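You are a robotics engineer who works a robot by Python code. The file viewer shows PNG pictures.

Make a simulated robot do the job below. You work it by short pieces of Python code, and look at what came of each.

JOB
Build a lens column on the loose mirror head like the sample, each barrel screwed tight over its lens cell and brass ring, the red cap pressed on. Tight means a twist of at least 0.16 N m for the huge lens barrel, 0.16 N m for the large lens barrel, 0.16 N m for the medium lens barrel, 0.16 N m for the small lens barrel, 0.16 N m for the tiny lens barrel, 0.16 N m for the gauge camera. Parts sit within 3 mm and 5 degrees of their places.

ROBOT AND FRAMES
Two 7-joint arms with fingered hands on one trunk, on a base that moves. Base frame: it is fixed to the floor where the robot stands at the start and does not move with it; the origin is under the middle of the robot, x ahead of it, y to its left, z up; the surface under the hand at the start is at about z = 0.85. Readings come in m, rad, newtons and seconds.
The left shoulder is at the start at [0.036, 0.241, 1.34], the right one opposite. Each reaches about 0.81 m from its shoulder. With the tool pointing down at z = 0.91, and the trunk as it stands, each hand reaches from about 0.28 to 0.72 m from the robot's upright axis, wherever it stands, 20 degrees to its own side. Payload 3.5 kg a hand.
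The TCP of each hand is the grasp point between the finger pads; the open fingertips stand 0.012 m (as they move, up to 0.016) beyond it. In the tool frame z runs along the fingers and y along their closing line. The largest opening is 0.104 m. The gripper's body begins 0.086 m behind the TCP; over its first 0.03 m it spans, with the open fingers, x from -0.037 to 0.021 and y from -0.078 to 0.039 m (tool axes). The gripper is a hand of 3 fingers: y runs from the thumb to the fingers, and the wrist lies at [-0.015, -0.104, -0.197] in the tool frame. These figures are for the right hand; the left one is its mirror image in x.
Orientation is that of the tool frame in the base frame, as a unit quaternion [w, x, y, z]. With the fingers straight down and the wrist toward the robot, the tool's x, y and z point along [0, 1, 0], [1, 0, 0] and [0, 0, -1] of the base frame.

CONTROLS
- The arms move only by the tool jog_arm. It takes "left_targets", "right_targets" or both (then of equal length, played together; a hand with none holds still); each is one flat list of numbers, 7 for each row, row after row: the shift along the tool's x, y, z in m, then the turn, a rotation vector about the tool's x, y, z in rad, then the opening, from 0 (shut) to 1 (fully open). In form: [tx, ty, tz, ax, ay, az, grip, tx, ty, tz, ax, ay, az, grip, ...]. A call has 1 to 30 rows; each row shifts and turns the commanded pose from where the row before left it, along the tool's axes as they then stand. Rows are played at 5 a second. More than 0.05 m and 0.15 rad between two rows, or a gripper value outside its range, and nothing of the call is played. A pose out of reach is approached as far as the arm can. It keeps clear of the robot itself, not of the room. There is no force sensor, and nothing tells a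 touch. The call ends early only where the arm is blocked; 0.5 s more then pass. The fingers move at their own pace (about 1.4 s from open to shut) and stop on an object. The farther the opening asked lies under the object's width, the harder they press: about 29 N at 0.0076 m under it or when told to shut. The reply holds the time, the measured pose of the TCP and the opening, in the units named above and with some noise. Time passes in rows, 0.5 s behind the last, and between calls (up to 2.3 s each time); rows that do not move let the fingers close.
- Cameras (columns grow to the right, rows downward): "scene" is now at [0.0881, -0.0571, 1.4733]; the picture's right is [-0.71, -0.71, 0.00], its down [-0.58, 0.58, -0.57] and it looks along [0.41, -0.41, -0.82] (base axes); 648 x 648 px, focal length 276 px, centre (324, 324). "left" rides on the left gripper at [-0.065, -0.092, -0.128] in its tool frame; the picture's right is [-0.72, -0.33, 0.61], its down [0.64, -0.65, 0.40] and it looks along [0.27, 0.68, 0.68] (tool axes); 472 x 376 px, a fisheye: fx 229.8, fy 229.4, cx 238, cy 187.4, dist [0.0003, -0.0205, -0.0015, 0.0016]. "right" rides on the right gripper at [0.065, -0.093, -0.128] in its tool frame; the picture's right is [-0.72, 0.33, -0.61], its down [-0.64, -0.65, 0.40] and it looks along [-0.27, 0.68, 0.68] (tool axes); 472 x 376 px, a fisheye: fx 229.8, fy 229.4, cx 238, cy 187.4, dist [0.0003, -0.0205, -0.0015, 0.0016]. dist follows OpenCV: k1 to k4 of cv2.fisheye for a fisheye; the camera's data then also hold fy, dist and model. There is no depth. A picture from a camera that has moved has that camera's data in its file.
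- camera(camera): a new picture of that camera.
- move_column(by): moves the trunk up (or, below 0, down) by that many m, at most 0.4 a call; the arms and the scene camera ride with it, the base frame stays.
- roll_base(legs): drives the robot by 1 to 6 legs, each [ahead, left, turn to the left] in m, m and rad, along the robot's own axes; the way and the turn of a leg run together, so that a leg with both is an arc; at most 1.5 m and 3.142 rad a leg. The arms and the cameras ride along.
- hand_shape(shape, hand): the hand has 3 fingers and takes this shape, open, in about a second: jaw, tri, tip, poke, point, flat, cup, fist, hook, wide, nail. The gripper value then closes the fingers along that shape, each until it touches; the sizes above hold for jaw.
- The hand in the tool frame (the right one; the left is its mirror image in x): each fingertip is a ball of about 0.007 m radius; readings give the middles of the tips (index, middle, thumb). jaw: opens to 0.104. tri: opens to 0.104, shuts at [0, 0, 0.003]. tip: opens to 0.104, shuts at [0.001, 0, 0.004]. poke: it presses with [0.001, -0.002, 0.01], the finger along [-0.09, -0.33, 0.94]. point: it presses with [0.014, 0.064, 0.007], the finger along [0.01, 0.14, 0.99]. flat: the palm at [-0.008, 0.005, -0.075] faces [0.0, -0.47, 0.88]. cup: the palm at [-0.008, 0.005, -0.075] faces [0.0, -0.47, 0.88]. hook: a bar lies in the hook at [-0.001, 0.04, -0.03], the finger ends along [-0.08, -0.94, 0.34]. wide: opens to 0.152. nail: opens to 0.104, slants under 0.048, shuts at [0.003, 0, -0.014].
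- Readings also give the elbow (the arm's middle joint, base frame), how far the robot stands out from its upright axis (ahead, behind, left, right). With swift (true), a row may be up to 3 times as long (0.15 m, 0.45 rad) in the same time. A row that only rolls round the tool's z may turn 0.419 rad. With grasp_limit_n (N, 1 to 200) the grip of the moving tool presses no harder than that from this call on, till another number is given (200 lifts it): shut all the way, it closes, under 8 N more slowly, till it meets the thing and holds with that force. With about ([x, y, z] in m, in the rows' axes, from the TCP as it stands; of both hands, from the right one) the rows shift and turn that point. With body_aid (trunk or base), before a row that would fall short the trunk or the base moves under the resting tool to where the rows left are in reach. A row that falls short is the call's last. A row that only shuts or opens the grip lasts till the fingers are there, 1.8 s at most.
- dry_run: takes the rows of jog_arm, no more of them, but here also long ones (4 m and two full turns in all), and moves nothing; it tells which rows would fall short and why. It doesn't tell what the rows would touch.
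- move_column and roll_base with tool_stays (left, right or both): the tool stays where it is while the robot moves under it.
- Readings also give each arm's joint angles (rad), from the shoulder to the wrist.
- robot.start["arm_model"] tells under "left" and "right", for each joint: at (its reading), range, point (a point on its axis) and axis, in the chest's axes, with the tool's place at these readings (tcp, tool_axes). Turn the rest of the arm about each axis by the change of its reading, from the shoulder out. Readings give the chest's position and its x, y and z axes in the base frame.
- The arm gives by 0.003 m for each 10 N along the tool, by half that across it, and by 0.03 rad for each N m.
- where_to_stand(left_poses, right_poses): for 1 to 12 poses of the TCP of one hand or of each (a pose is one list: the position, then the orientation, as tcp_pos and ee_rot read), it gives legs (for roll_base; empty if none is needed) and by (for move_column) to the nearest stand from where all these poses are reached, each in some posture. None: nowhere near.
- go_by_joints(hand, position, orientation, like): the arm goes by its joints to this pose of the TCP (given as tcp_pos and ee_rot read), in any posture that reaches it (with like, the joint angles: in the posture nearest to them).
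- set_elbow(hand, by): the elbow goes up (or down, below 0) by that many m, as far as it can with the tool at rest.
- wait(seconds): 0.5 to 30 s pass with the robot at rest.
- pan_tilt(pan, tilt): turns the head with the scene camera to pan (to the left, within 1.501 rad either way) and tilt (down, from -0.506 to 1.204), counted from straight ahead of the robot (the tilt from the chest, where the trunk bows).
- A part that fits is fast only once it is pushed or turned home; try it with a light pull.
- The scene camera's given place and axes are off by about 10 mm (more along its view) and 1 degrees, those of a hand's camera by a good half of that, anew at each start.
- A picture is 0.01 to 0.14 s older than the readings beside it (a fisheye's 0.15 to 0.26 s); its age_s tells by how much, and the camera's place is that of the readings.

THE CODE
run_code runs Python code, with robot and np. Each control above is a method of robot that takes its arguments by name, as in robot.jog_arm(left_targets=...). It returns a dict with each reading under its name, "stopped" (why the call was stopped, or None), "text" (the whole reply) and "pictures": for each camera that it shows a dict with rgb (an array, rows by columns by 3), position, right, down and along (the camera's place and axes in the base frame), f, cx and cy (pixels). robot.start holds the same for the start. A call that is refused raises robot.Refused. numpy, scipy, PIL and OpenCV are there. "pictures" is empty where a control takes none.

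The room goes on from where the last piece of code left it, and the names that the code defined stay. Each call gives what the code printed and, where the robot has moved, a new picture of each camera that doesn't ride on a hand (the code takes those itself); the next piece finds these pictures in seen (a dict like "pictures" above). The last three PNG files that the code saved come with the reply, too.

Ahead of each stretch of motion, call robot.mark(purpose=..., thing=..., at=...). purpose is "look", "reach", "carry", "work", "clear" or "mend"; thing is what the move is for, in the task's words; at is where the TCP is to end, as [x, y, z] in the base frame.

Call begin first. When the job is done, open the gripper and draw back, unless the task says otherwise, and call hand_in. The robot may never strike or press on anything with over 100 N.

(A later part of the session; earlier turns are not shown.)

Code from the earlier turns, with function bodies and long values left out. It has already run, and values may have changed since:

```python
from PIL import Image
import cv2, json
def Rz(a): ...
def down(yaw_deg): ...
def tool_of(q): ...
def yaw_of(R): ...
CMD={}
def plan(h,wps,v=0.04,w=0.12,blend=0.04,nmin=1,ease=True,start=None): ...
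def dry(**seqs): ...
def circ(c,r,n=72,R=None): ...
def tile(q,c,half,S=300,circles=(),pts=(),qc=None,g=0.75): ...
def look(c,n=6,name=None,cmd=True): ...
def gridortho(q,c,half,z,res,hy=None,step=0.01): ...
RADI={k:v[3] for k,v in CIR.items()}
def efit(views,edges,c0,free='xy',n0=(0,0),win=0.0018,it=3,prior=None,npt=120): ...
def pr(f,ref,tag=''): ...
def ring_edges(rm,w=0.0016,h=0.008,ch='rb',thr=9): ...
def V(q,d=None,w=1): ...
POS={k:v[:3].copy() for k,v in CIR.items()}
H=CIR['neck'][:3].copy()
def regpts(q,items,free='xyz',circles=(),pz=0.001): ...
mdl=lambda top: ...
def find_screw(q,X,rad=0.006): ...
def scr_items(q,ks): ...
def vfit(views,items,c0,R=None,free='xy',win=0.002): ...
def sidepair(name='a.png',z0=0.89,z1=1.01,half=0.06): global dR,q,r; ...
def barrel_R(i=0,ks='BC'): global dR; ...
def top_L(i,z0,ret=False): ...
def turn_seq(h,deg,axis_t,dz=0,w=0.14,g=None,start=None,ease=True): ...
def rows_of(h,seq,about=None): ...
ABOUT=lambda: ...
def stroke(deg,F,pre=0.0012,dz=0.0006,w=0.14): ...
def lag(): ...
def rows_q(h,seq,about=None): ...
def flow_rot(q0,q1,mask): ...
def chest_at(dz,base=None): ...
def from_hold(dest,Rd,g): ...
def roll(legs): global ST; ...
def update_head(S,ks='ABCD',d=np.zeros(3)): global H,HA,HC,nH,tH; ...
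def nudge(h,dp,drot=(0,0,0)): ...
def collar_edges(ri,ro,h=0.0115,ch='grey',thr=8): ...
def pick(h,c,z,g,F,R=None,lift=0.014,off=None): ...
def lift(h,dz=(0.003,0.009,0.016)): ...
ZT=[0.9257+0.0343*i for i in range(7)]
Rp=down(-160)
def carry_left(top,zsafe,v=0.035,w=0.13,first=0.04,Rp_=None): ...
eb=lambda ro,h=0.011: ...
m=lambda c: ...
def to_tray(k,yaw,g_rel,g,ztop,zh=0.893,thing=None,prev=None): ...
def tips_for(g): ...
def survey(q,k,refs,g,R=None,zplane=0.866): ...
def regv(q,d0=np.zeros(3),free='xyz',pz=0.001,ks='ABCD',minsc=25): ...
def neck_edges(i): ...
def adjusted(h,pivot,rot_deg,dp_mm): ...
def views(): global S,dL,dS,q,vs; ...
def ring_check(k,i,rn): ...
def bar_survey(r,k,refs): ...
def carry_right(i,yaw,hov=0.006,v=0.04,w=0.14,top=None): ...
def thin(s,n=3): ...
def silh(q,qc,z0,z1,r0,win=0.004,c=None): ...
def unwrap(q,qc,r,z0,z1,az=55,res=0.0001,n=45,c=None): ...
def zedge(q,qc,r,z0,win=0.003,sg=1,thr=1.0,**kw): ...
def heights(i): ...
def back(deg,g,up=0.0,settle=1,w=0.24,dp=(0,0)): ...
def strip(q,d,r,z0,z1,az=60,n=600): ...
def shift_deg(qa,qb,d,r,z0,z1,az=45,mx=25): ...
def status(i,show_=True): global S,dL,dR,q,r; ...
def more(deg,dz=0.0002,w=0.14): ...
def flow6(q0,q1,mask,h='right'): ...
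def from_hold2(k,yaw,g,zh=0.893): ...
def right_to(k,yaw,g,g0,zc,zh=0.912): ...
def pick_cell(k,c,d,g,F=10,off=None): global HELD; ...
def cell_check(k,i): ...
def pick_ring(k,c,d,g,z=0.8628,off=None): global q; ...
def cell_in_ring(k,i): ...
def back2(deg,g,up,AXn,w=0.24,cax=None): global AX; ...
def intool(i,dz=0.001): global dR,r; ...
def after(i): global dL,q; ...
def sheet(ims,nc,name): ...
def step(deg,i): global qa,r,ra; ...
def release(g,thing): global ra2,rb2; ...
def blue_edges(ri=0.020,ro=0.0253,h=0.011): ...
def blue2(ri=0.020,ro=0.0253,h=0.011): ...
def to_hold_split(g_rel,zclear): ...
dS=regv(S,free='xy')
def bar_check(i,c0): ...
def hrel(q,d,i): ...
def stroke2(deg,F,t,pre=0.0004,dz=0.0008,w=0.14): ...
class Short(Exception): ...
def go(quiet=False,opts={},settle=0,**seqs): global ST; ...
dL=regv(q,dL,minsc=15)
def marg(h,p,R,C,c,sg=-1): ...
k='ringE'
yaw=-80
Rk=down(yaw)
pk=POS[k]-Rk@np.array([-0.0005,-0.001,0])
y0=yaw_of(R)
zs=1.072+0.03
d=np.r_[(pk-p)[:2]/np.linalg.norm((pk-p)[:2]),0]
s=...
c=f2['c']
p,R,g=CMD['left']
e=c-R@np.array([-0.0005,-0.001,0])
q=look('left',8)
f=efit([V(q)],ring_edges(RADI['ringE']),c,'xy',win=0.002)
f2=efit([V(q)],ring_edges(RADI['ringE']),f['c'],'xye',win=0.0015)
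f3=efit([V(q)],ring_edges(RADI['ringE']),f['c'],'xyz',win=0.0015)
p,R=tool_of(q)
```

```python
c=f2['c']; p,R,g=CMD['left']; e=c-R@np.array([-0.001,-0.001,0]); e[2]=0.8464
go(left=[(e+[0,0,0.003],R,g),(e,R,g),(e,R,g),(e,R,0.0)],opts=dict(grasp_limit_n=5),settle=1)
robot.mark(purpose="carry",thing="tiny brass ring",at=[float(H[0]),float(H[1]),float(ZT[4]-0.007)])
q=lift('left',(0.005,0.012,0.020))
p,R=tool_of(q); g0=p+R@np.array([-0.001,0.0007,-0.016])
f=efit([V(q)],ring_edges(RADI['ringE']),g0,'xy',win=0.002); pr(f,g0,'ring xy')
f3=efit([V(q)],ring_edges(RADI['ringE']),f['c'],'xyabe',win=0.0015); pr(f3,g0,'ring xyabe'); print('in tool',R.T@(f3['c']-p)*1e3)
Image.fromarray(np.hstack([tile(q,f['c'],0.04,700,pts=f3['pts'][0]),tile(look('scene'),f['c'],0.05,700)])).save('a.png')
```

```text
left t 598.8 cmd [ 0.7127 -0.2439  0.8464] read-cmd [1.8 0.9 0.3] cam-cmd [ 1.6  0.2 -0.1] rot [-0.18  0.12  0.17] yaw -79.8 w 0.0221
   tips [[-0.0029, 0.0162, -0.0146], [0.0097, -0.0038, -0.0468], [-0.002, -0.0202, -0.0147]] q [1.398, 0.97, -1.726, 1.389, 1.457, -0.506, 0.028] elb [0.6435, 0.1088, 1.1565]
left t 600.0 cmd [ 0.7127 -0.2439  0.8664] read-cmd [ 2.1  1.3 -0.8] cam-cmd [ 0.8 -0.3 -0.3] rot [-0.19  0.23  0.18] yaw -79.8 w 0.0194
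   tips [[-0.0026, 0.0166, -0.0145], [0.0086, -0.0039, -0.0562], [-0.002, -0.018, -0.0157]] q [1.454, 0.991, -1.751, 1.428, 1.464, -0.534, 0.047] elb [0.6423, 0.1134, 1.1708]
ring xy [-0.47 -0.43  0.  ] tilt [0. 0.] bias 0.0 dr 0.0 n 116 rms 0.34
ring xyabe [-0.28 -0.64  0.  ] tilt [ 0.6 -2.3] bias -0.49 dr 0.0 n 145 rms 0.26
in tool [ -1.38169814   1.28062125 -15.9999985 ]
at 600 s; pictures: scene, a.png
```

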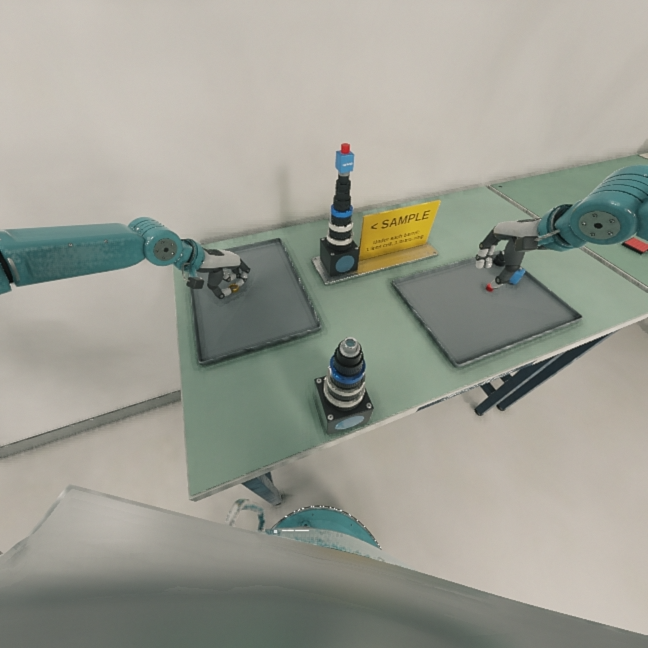

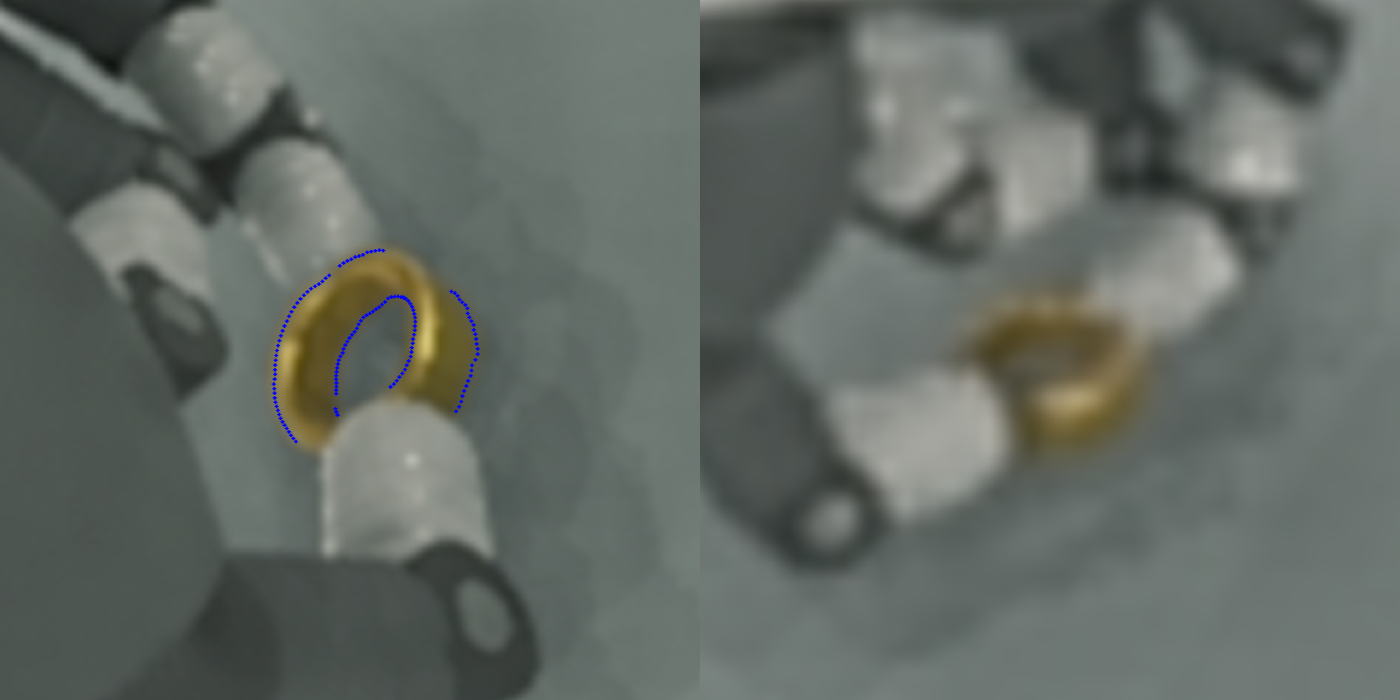

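```python
HELD=np.array([-0.0008,0.001,-0.016]); print(H,yaw_of(Rp))
s=carry_left([H[0]-0.0005,H[1]+0.0003,ZT[4]+0.020],ZT[4]+0.022,v=0.028,w=0.11,first=0.06); dry(left=s)
print(np.round([x[0] for x in s],3))
go(left=s,settle=3)
views(); f=ring_check('ringE',4,0); cell_in_ring('cellE',4)
```

```text
[ 0.32709602 -0.22911211  0.92567291] -160.0
21 rows: every row is in reach
[[ 0.713 -0.244  0.87 ]
 [ 0.713 -0.244  0.885]
 [ 0.712 -0.244  0.911]
 [ 0.702 -0.244  0.933]
 [ 0.682 -0.244  0.95 ]
 [ 0.661 -0.245  0.966]
 [ 0.64  -0.245  0.983]
 [ 0.619 -0.245  0.999]
 [ 0.598 -0.245  1.015]
 [ 0.577 -0.246  1.031]
 [ 0.555 -0.246  1.048]
 [ 0.534 -0.246  1.064]
 [ 0.511 -0.245  1.074]
 [ 0.485 -0.243  1.077]
 [ 0.459 -0.241  1.079]
 [ 0.432 -0.238  1.08 ]
 [ 0.406 -0.235  1.082]
 [ 0.379 -0.233  1.083]
 [ 0.354 -0.231  1.081]
 [ 0.335 -0.23   1.072]
 [ 0.328 -0.229  1.067]]
left t 604.9 cmd [ 0.3278 -0.2292  1.0669] read-cmd [0.9 0.4 0.5] cam-cmd [-0.2  1.   0.8] rot [-0.    0.09 -0.07] yaw -160.1 w 0.0186
   tips [[-0.0032, 0.0161, -0.014], [0.0086, -0.0026, -0.0571], [-0.0029, -0.0185, -0.0138]] q [1.785, 0.618, -1.506, 2.072, 1.953, -1.04, -0.438] elb [0.6211, -0.0024, 1.2427]
left reg [0.59 0.78 0.23] 0.1 {'A': (24, 54), 'B': (5, 12), 'C': (0, 3), 'D': (24, 57)}
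scene reg [ 0.08 -0.14  0.  ] 0.14 {'A': (24, 51), 'B': (0, 4), 'C': (24, 48), 'D': (24, 63)}
ring xyz [-0.35  0.76 19.06] tilt [0. 0.] bias 0.0 dr 0.0 n 195 rms 0.36
ring tilt [-0.61  1.69 20.51] tilt [-0.1 -1.5] bias -0.64 dr 0.0 n 301 rms 0.33
ring bottom [-0.6   1.89 12.51] in tool [ -2.6  -0.2 -16.7]
 only L [-0.64  1.74 20.51] tilt [-0.1 -1.5] bias -0.99 dr 0.0 n 151 rms 0.27
 only S [-0.42  1.73 20.51] tilt [-0.1 -1.5] bias -0.39 dr 0.0 n 178 rms 0.28
cell inner LS [0.08 0.35 9.27] tilt [0. 0.] bias 0.0 dr 0.0 n 22 rms 0.07
cell ridge LS [0.67 0.96 9.82] tilt [0. 0.] bias 0.0 dr 0.0 n 10 rms 0.03
neck [-0.17 -0.72 -0.01] tilt [0. 0.] bias 0.0 dr 0.0 n 75 rms 0.22
at 605 s; pictures: scene, a.png
```

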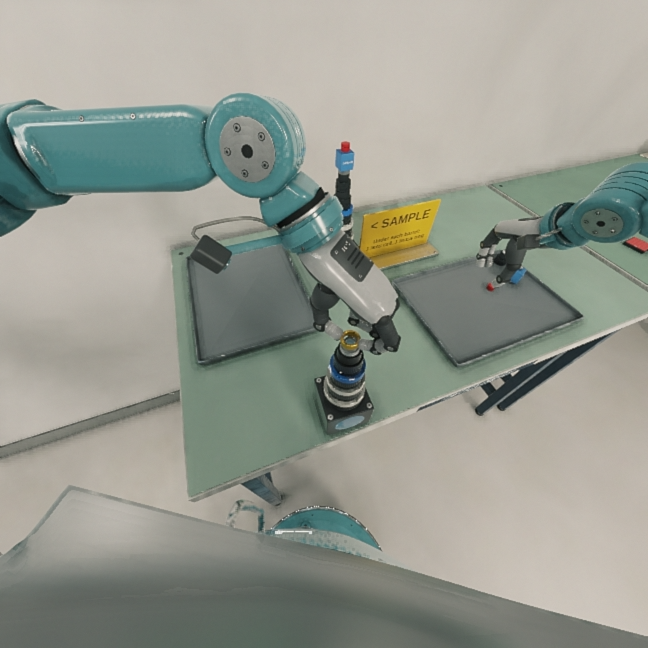

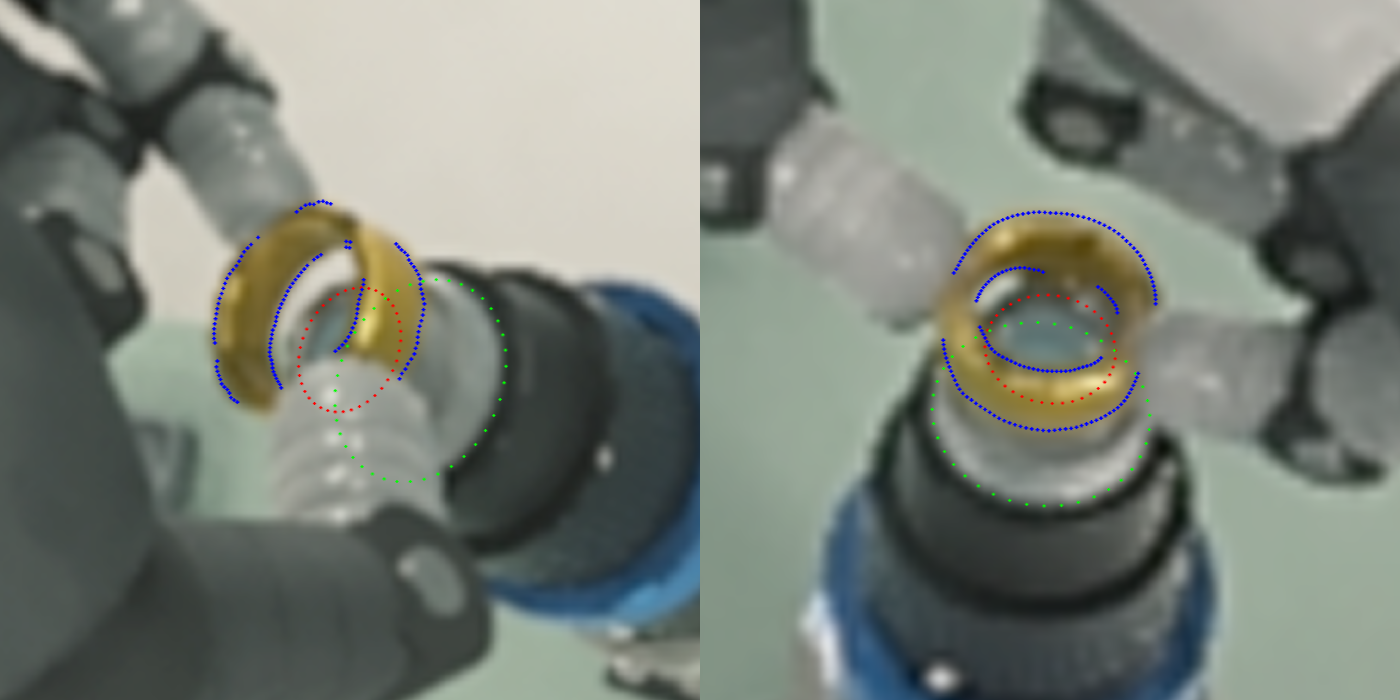

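```python
p,R=adjusted('left',f['c']+dL,[0,0],[0.55,-1.8,-1.7]); g=CMD['left'][2]
go(left=[(p,R,g)],settle=3)
views(); f=ring_check('ringE',4,0); cell_in_ring('cellE',4)
```

```text
left t 605.8 cmd [ 0.3283 -0.231   1.0652] read-cmd [ 1.9  1.2 -0.3] cam-cmd [0.7 1.8 0.1] rot [-0.03  0.04 -0.08] yaw -160.1 w 0.0186
   tips [[-0.0032, 0.0161, -0.014], [0.0086, -0.0026, -0.0571], [-0.0029, -0.0185, -0.0138]] q [1.778, 0.618, -1.51, 2.066, 1.951, -1.04, -0.445] elb [0.6186, -0.0013, 1.2414]
left reg [-0.36  0.16  0.4 ] 0.17 {'A': (24, 54), 'B': (11, 13), 'C': (0, 1), 'D': (24, 44)}
scene reg [ 0.09 -0.21  0.  ] 0.14 {'A': (24, 51), 'B': (1, 5), 'C': (24, 48), 'D': (24, 60)}
ring xyz [ 0.84  0.27 18.98] tilt [0. 0.] bias 0.0 dr 0.0 n 173 rms 0.38
ring tilt [ 0.93  0.43 18.6 ] tilt [ 0.1 -1.6] bias -0.66 dr 0.0 n 327 rms 0.3
ring bottom [ 0.91  0.64 10.6 ] in tool [ -2.6  -0.2 -16.7]
 only L [ 0.89  0.51 18.6 ] tilt [ 0.1 -1.6] bias -0.92 dr 0.0 n 159 rms 0.27
 only S [ 1.03  0.4  18.6 ] tilt [ 0.1 -1.6] bias -0.5 dr 0.0 n 188 rms 0.25
cell inner LS [-2.69 -1.47  7.98] tilt [0. 0.] bias 0.0 dr 0.0 n 61 rms 0.22
cell ridge LS [-2.63 -1.36  7.75] tilt [0. 0.] bias 0.0 dr 0.0 n 54 rms 0.27
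neck [-0.21 -0.35  0.49] tilt [0. 0.] bias 0.0 dr 0.0 n 75 rms 0.17
at 606 s; pictures: scene, a.png
```

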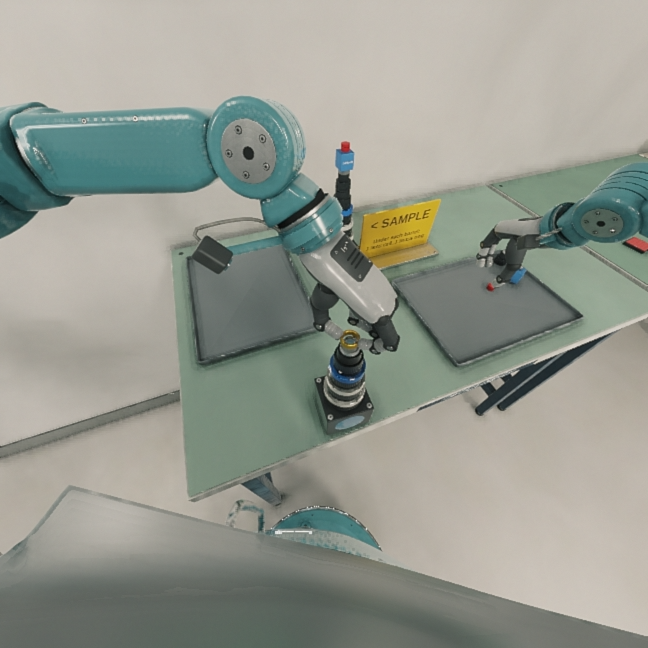

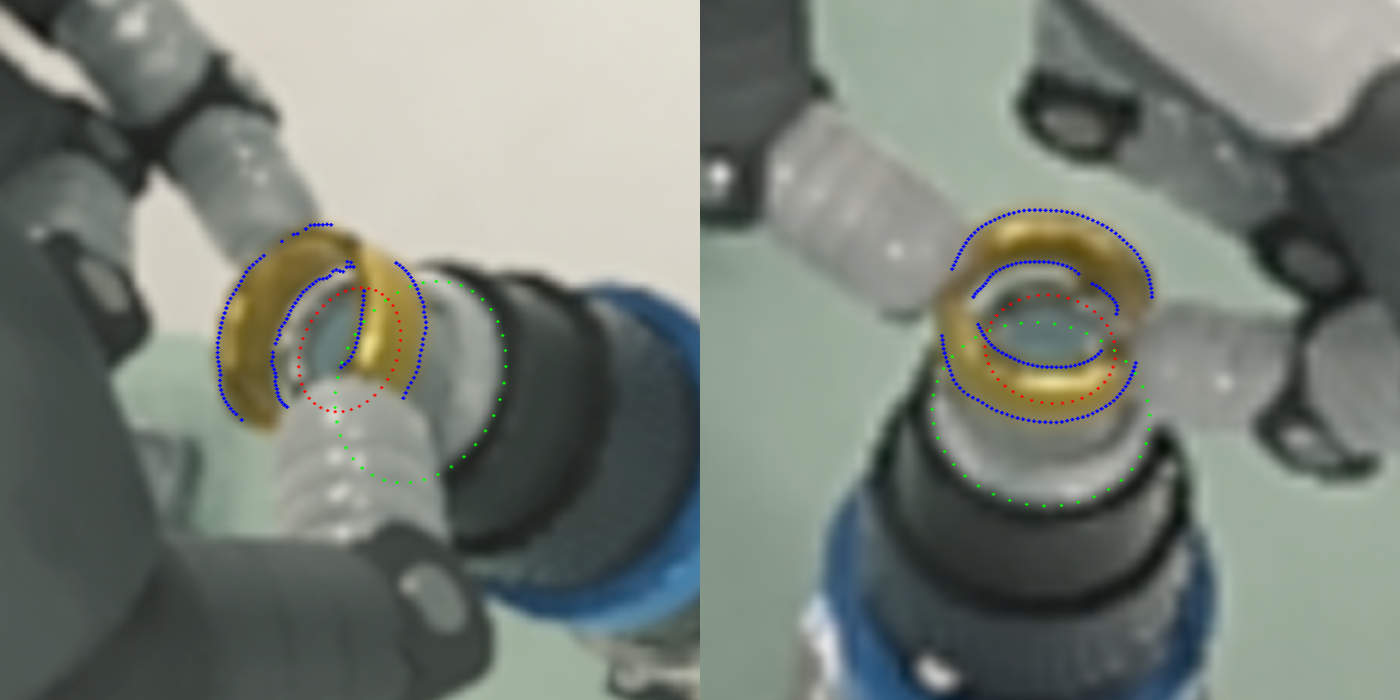

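```python
T=np.array([H[0],H[1],ZT[4]])
q=look('left',16); S=look('scene',16); vs=[V(q,dL),V(S,dS)]
sheet([tile(v[0],T+[0,0,.009],0.02,700,circles=cs,qc=v[1]) for cs in ([],[circ(T+[0,0,.009],0.00865,40),circ(T+[0,0,.009],0.00615,40),circ(T,0.00865,40)]) for v in vs],2,'a.png')
```

```text
at 606 s; pictures: a.png
```

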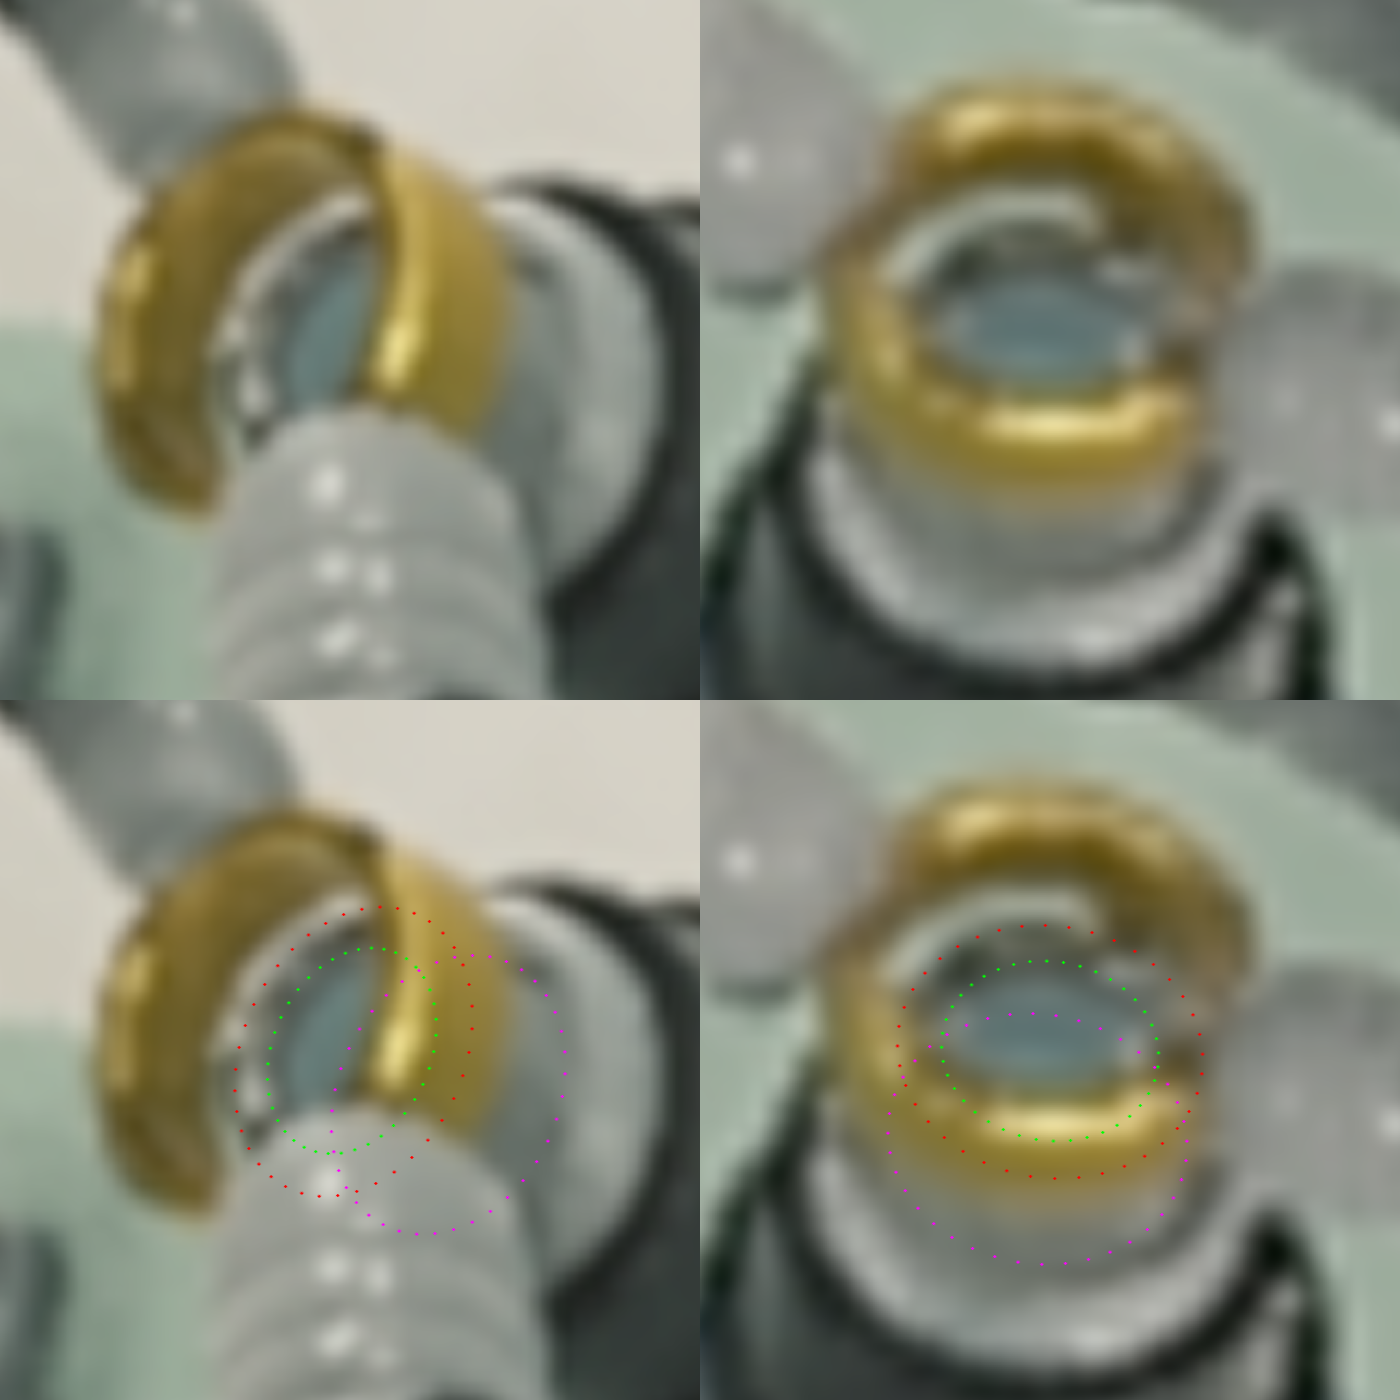

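```python
p,R=adjusted('left',f['c']+dL,[0,0],[-0.9,-0.7,-0.5]); g=CMD['left'][2]
go(left=[(p,R,g)],settle=3)
views(); f=ring_check('ringE',4,0)
sheet([tile(v[0],T+[0,0,.009],0.02,700,circles=[circ(T+[0,0,.009],0.00865,40)],qc=v[1]) for v in vs],2,'a.png')
```

```text
left t 606.7 cmd [ 0.3274 -0.2317  1.0647] read-cmd [1.3 0.4 0.9] cam-cmd [-0.2  1.2  0.5] rot [-0.04  0.05  0.03] yaw -160.0 w 0.0186
   tips [[-0.0032, 0.0161, -0.014], [0.0086, -0.0026, -0.0571], [-0.0029, -0.0185, -0.0138]] q [1.778, 0.613, -1.51, 2.063, 1.95, -1.04, -0.443] elb [0.6187, -0.0023, 1.2418]
left reg [-0.35  0.6  -0.02] 0.14 {'A': (24, 51), 'B': (12, 16), 'C': (0, 2), 'D': (24, 51)}
scene reg [ 0.1  -0.18  0.  ] 0.13 {'A': (24, 52), 'B': (1, 5), 'C': (24, 49), 'D': (24, 58)}
ring xyz [ 0.04 -1.72 16.96] tilt [0. 0.] bias 0.0 dr 0.0 n 178 rms 0.38
ring tilt [-0.25 -0.85 18.22] tilt [-1.5 -1.3] bias -0.67 dr 0.0 n 317 rms 0.3
ring bottom [-0.04 -0.67 10.22] in tool [ -2.5   0.1 -16.4]
 only L [-0.39 -0.79 18.22] tilt [-1.5 -1.3] bias -0.89 dr 0.0 n 143 rms 0.24
 only S [-0.05 -1.16 18.22] tilt [-1.5 -1.3] bias -0.52 dr 0.0 n 191 rms 0.25
at 607 s; pictures: scene, a.png
```

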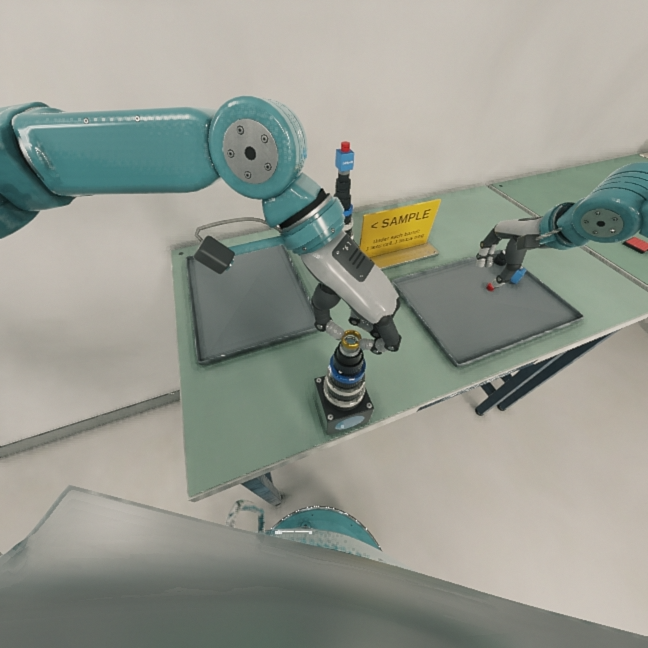

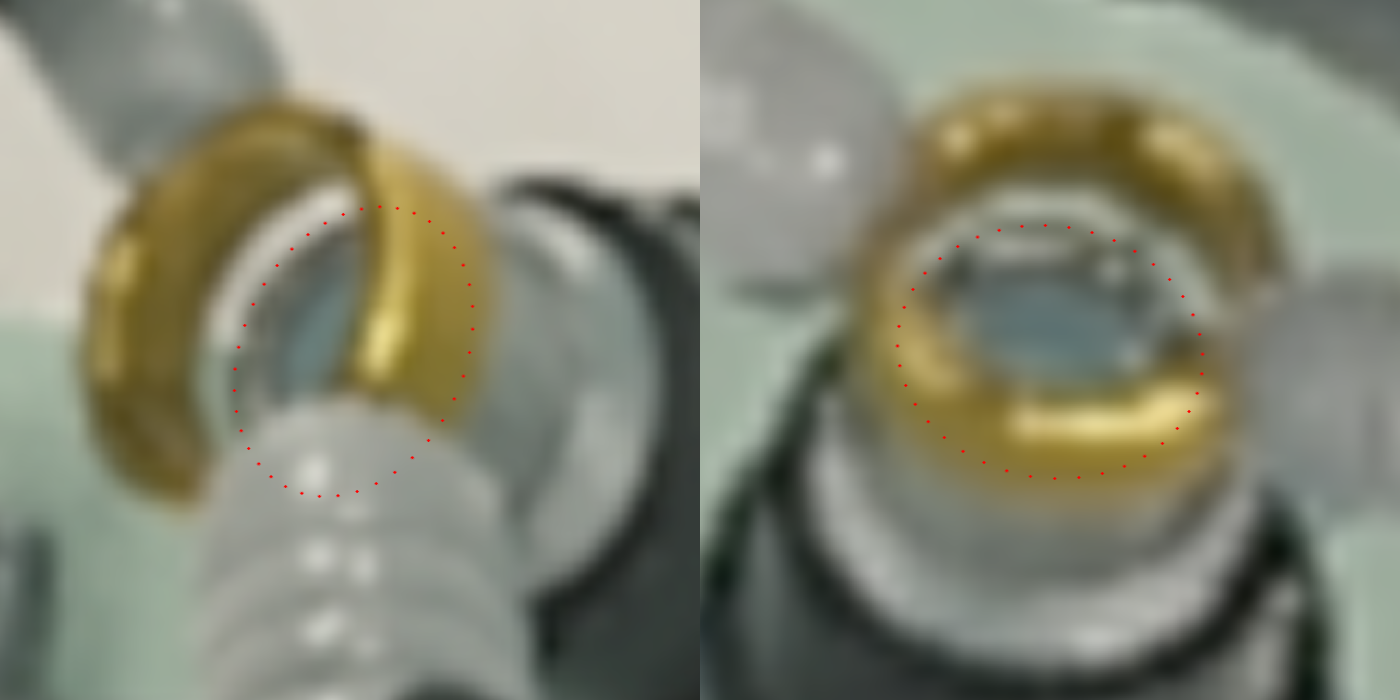

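```python
p,R,g=CMD['left']; p=p+[0,0.0005,0]
go(left=[(p,R,g),(p,R,g),(p-[0,0,0.0015],R,g),(p-[0,0,0.0035],R,g)],settle=2)
views(); f=ring_check('ringE',4,0)
sheet([tile(v[0],T+[0,0,.009],0.025,700,circles=[circ(T+[0,0,.009],0.00865,40)],qc=v[1]) for v in vs],2,'a.png')
```

```text
left t 608.0 cmd [ 0.3274 -0.2311  1.0612] read-cmd [ 1.5 -1.1  0.2] cam-cmd [-0.8 -0.9 -0.5] rot [-0.07  0.   -0.03] yaw -160.0 w 0.0186
   tips [[-0.0032, 0.0161, -0.014], [0.0086, -0.0026, -0.0571], [-0.0029, -0.0185, -0.0138]] q [1.772, 0.614, -1.513, 2.066, 1.941, -1.035, -0.443] elb [0.6208, -0.0041, 1.2381]
left reg [-0.26  1.07  0.19] 0.08 {'A': (24, 54), 'B': (12, 18), 'C': (0, 1), 'D': (24, 47)}
scene reg [ 0.1  -0.13  0.  ] 0.14 {'A': (24, 51), 'B': (1, 5), 'C': (24, 48), 'D': (24, 58)}
ring xyz [-0.15 -1.24 13.4 ] tilt [0. 0.] bias 0.0 dr 0.0 n 219 rms 0.38
ring tilt [-0.26 -0.82 14.39] tilt [-0.7 -2.9] bias -0.48 dr 0.0 n 295 rms 0.29
ring bottom [-0.16 -0.41  6.39] in tool [ -2.4   0.  -16.2]
 only L [-0.44 -0.76 14.39] tilt [-0.7 -2.9] bias -0.81 dr 0.0 n 132 rms 0.31
 only S [-0.16 -0.8  14.39] tilt [-0.7 -2.9] bias -0.36 dr 0.0 n 185 rms 0.25
at 608 s; pictures: scene, a.png
```

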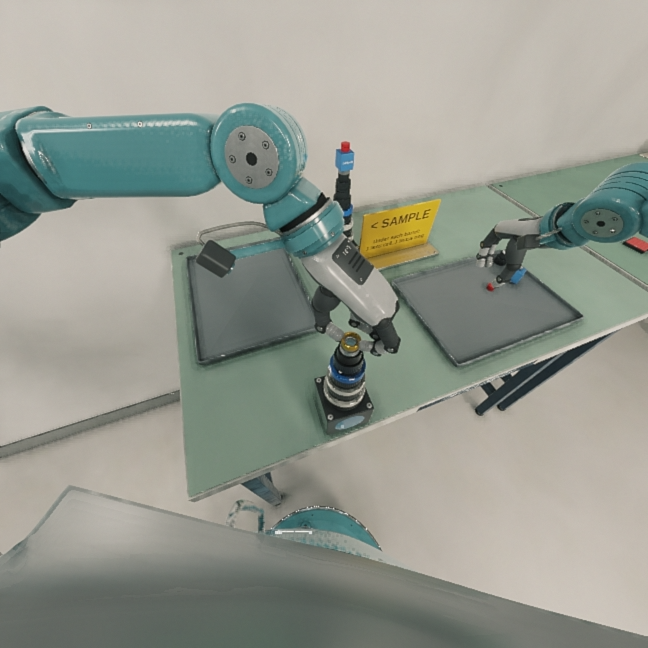

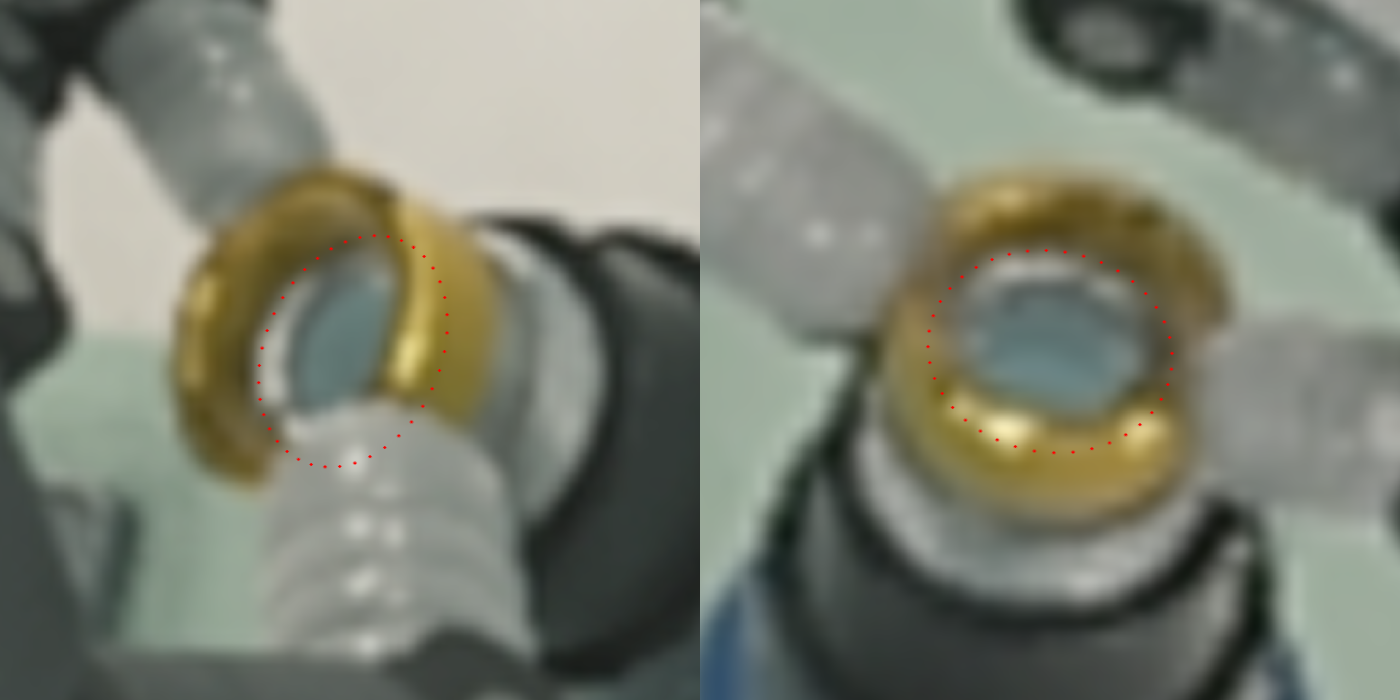

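```python
p,R,g=CMD['left']; p=p+[0.0001,0.0004,0]
go(left=[(p-[0,0,0.002],R,g),(p-[0,0,0.004],R,g),(p-[0,0,0.0055],R,g)],settle=2)
views(); f=ring_check('ringE',4,0)
sheet([tile(v[0],T+[0,0,.005],0.025,700,circles=[circ(T+[0,0,.009],0.00865,40)],qc=v[1]) for v in vs],2,'a.png')
```

```text
left t 609.1 cmd [ 0.3275 -0.2308  1.0557] read-cmd [ 1.2 -0.   0.4] cam-cmd [1.8 0.4 0.1] rot [-0.04 -0.03  0.03] yaw -160.0 w 0.0187
   tips [[-0.0032, 0.0161, -0.014], [0.0086, -0.0026, -0.0571], [-0.0023, -0.018, -0.0139]] q [1.761, 0.614, -1.52, 2.068, 1.929, -1.028, -0.445] elb [0.6231, -0.002, 1.2394]
left reg [-0.16  1.49  0.13] 0.09 {'A': (24, 61), 'B': (9, 14), 'C': (0, 1), 'D': (24, 44)}
scene reg [ 0.09 -0.14  0.  ] 0.15 {'A': (24, 52), 'B': (2, 5), 'C': (24, 48), 'D': (24, 59)}
ring xyz [ 0.19 -1.85  8.29] tilt [0. 0.] bias 0.0 dr 0.0 n 188 rms 0.4
ring tilt [ 0.   -1.33  9.31] tilt [-2.9  0.6] bias -0.51 dr 0.0 n 260 rms 0.27
ring bottom [ 0.41 -1.42  1.31] in tool [ -1.9  -0.1 -16.6]
 only L [-0.36 -1.15  9.31] tilt [-2.9  0.6] bias -0.77 dr 0.0 n 112 rms 0.29
 only S [ 0.14 -1.76  9.31] tilt [-2.9  0.6] bias -0.47 dr 0.0 n 177 rms 0.23
at 609 s; pictures: scene, a.png
```

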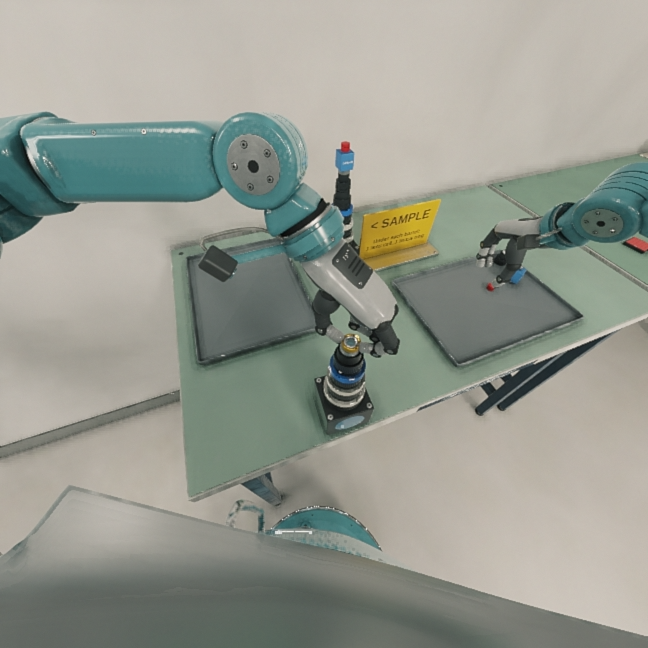

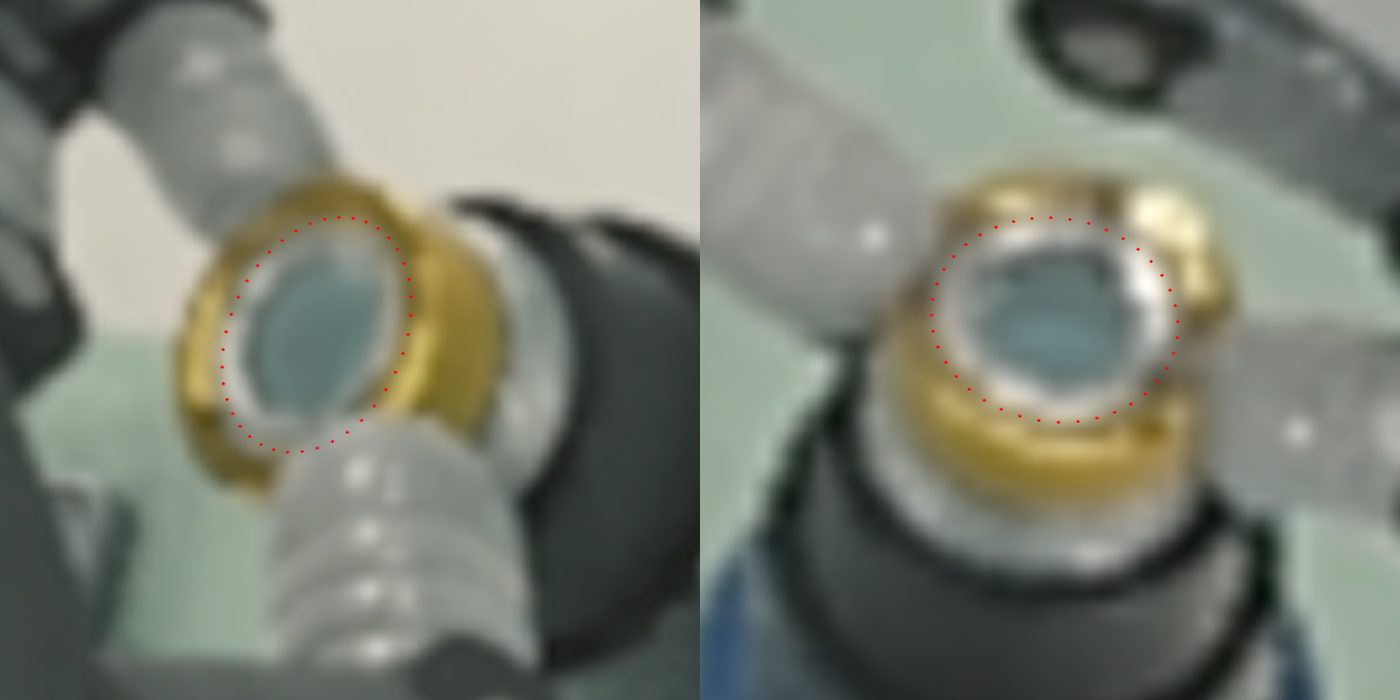

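```python
p,R,g=CMD['left']; p=p+[0.0,0.0009,-0.0005]
go(left=[(p,R,g),(p,R,g)],quiet=True)
robot.mark(purpose="clear",thing="tiny brass ring",at=[float(v) for v in p])
go(left=[(p,R,0.34)],settle=1)
views(); HELD0=HELD.copy(); f=ring_check('ringE',4,0); cell_in_ring('cellE',4)
sheet([tile(v[0],T+[0,0,.005],0.025,700,circles=[circ(T+[0,0,.009],0.00865,40),circ(T,0.0124,40)],qc=v[1]) for v in vs],2,'a.png')
```

```text
left t 611.0 cmd [ 0.3275 -0.2299  1.0552] read-cmd [0.2 0.5 0.4] cam-cmd [1.6 0.5 0.2] rot [-0.12 -0.01  0.02] yaw -160.0 w 0.0348
   tips [[-0.0017, 0.0253, -0.0129], [0.009, -0.0031, -0.0476], [-0.0026, -0.0263, -0.0149]] q [1.761, 0.618, -1.52, 2.073, 1.927, -1.026, -0.443] elb [0.6197, -0.0047, 1.2355]
left reg [ 0.04  1.1  -0.  ] 0.15 {'A': (24, 52), 'B': (2, 13), 'C': (0, 3), 'D': (24, 53)}
scene reg [ 0.1  -0.13  0.  ] 0.14 {'A': (24, 51), 'B': (0, 5), 'C': (24, 48), 'D': (24, 59)}
ring xyz [ 0.15 -1.14  8.2 ] tilt [0. 0.] bias 0.0 dr 0.0 n 217 rms 0.38
ring tilt [-0.13 -0.3   9.14] tilt [-4.1  2.5] bias -0.48 dr 0.0 n 251 rms 0.26
ring bottom [ 0.43 -0.64  1.14] in tool [ -1.7  -0.1 -16.8]
 only L [-0.63  0.13  9.14] tilt [-4.1  2.5] bias -0.89 dr 0.0 n 129 rms 0.32
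 only S [ 0.01 -0.74  9.14] tilt [-4.1  2.5] bias -0.44 dr 0.0 n 194 rms 0.28
cell inner LS [0.19 0.16 9.22] tilt [0. 0.] bias 0.0 dr 0.0 n 93 rms 0.18
cell ridge LS [ 0.24 -0.06  8.9 ] tilt [0. 0.] bias 0.0 dr 0.0 n 73 rms 0.28
neck [ 0.04 -0.43  0.12] tilt [0. 0.] bias 0.0 dr 0.0 n 70 rms 0.16
at 611 s; pictures: scene, a.png
```

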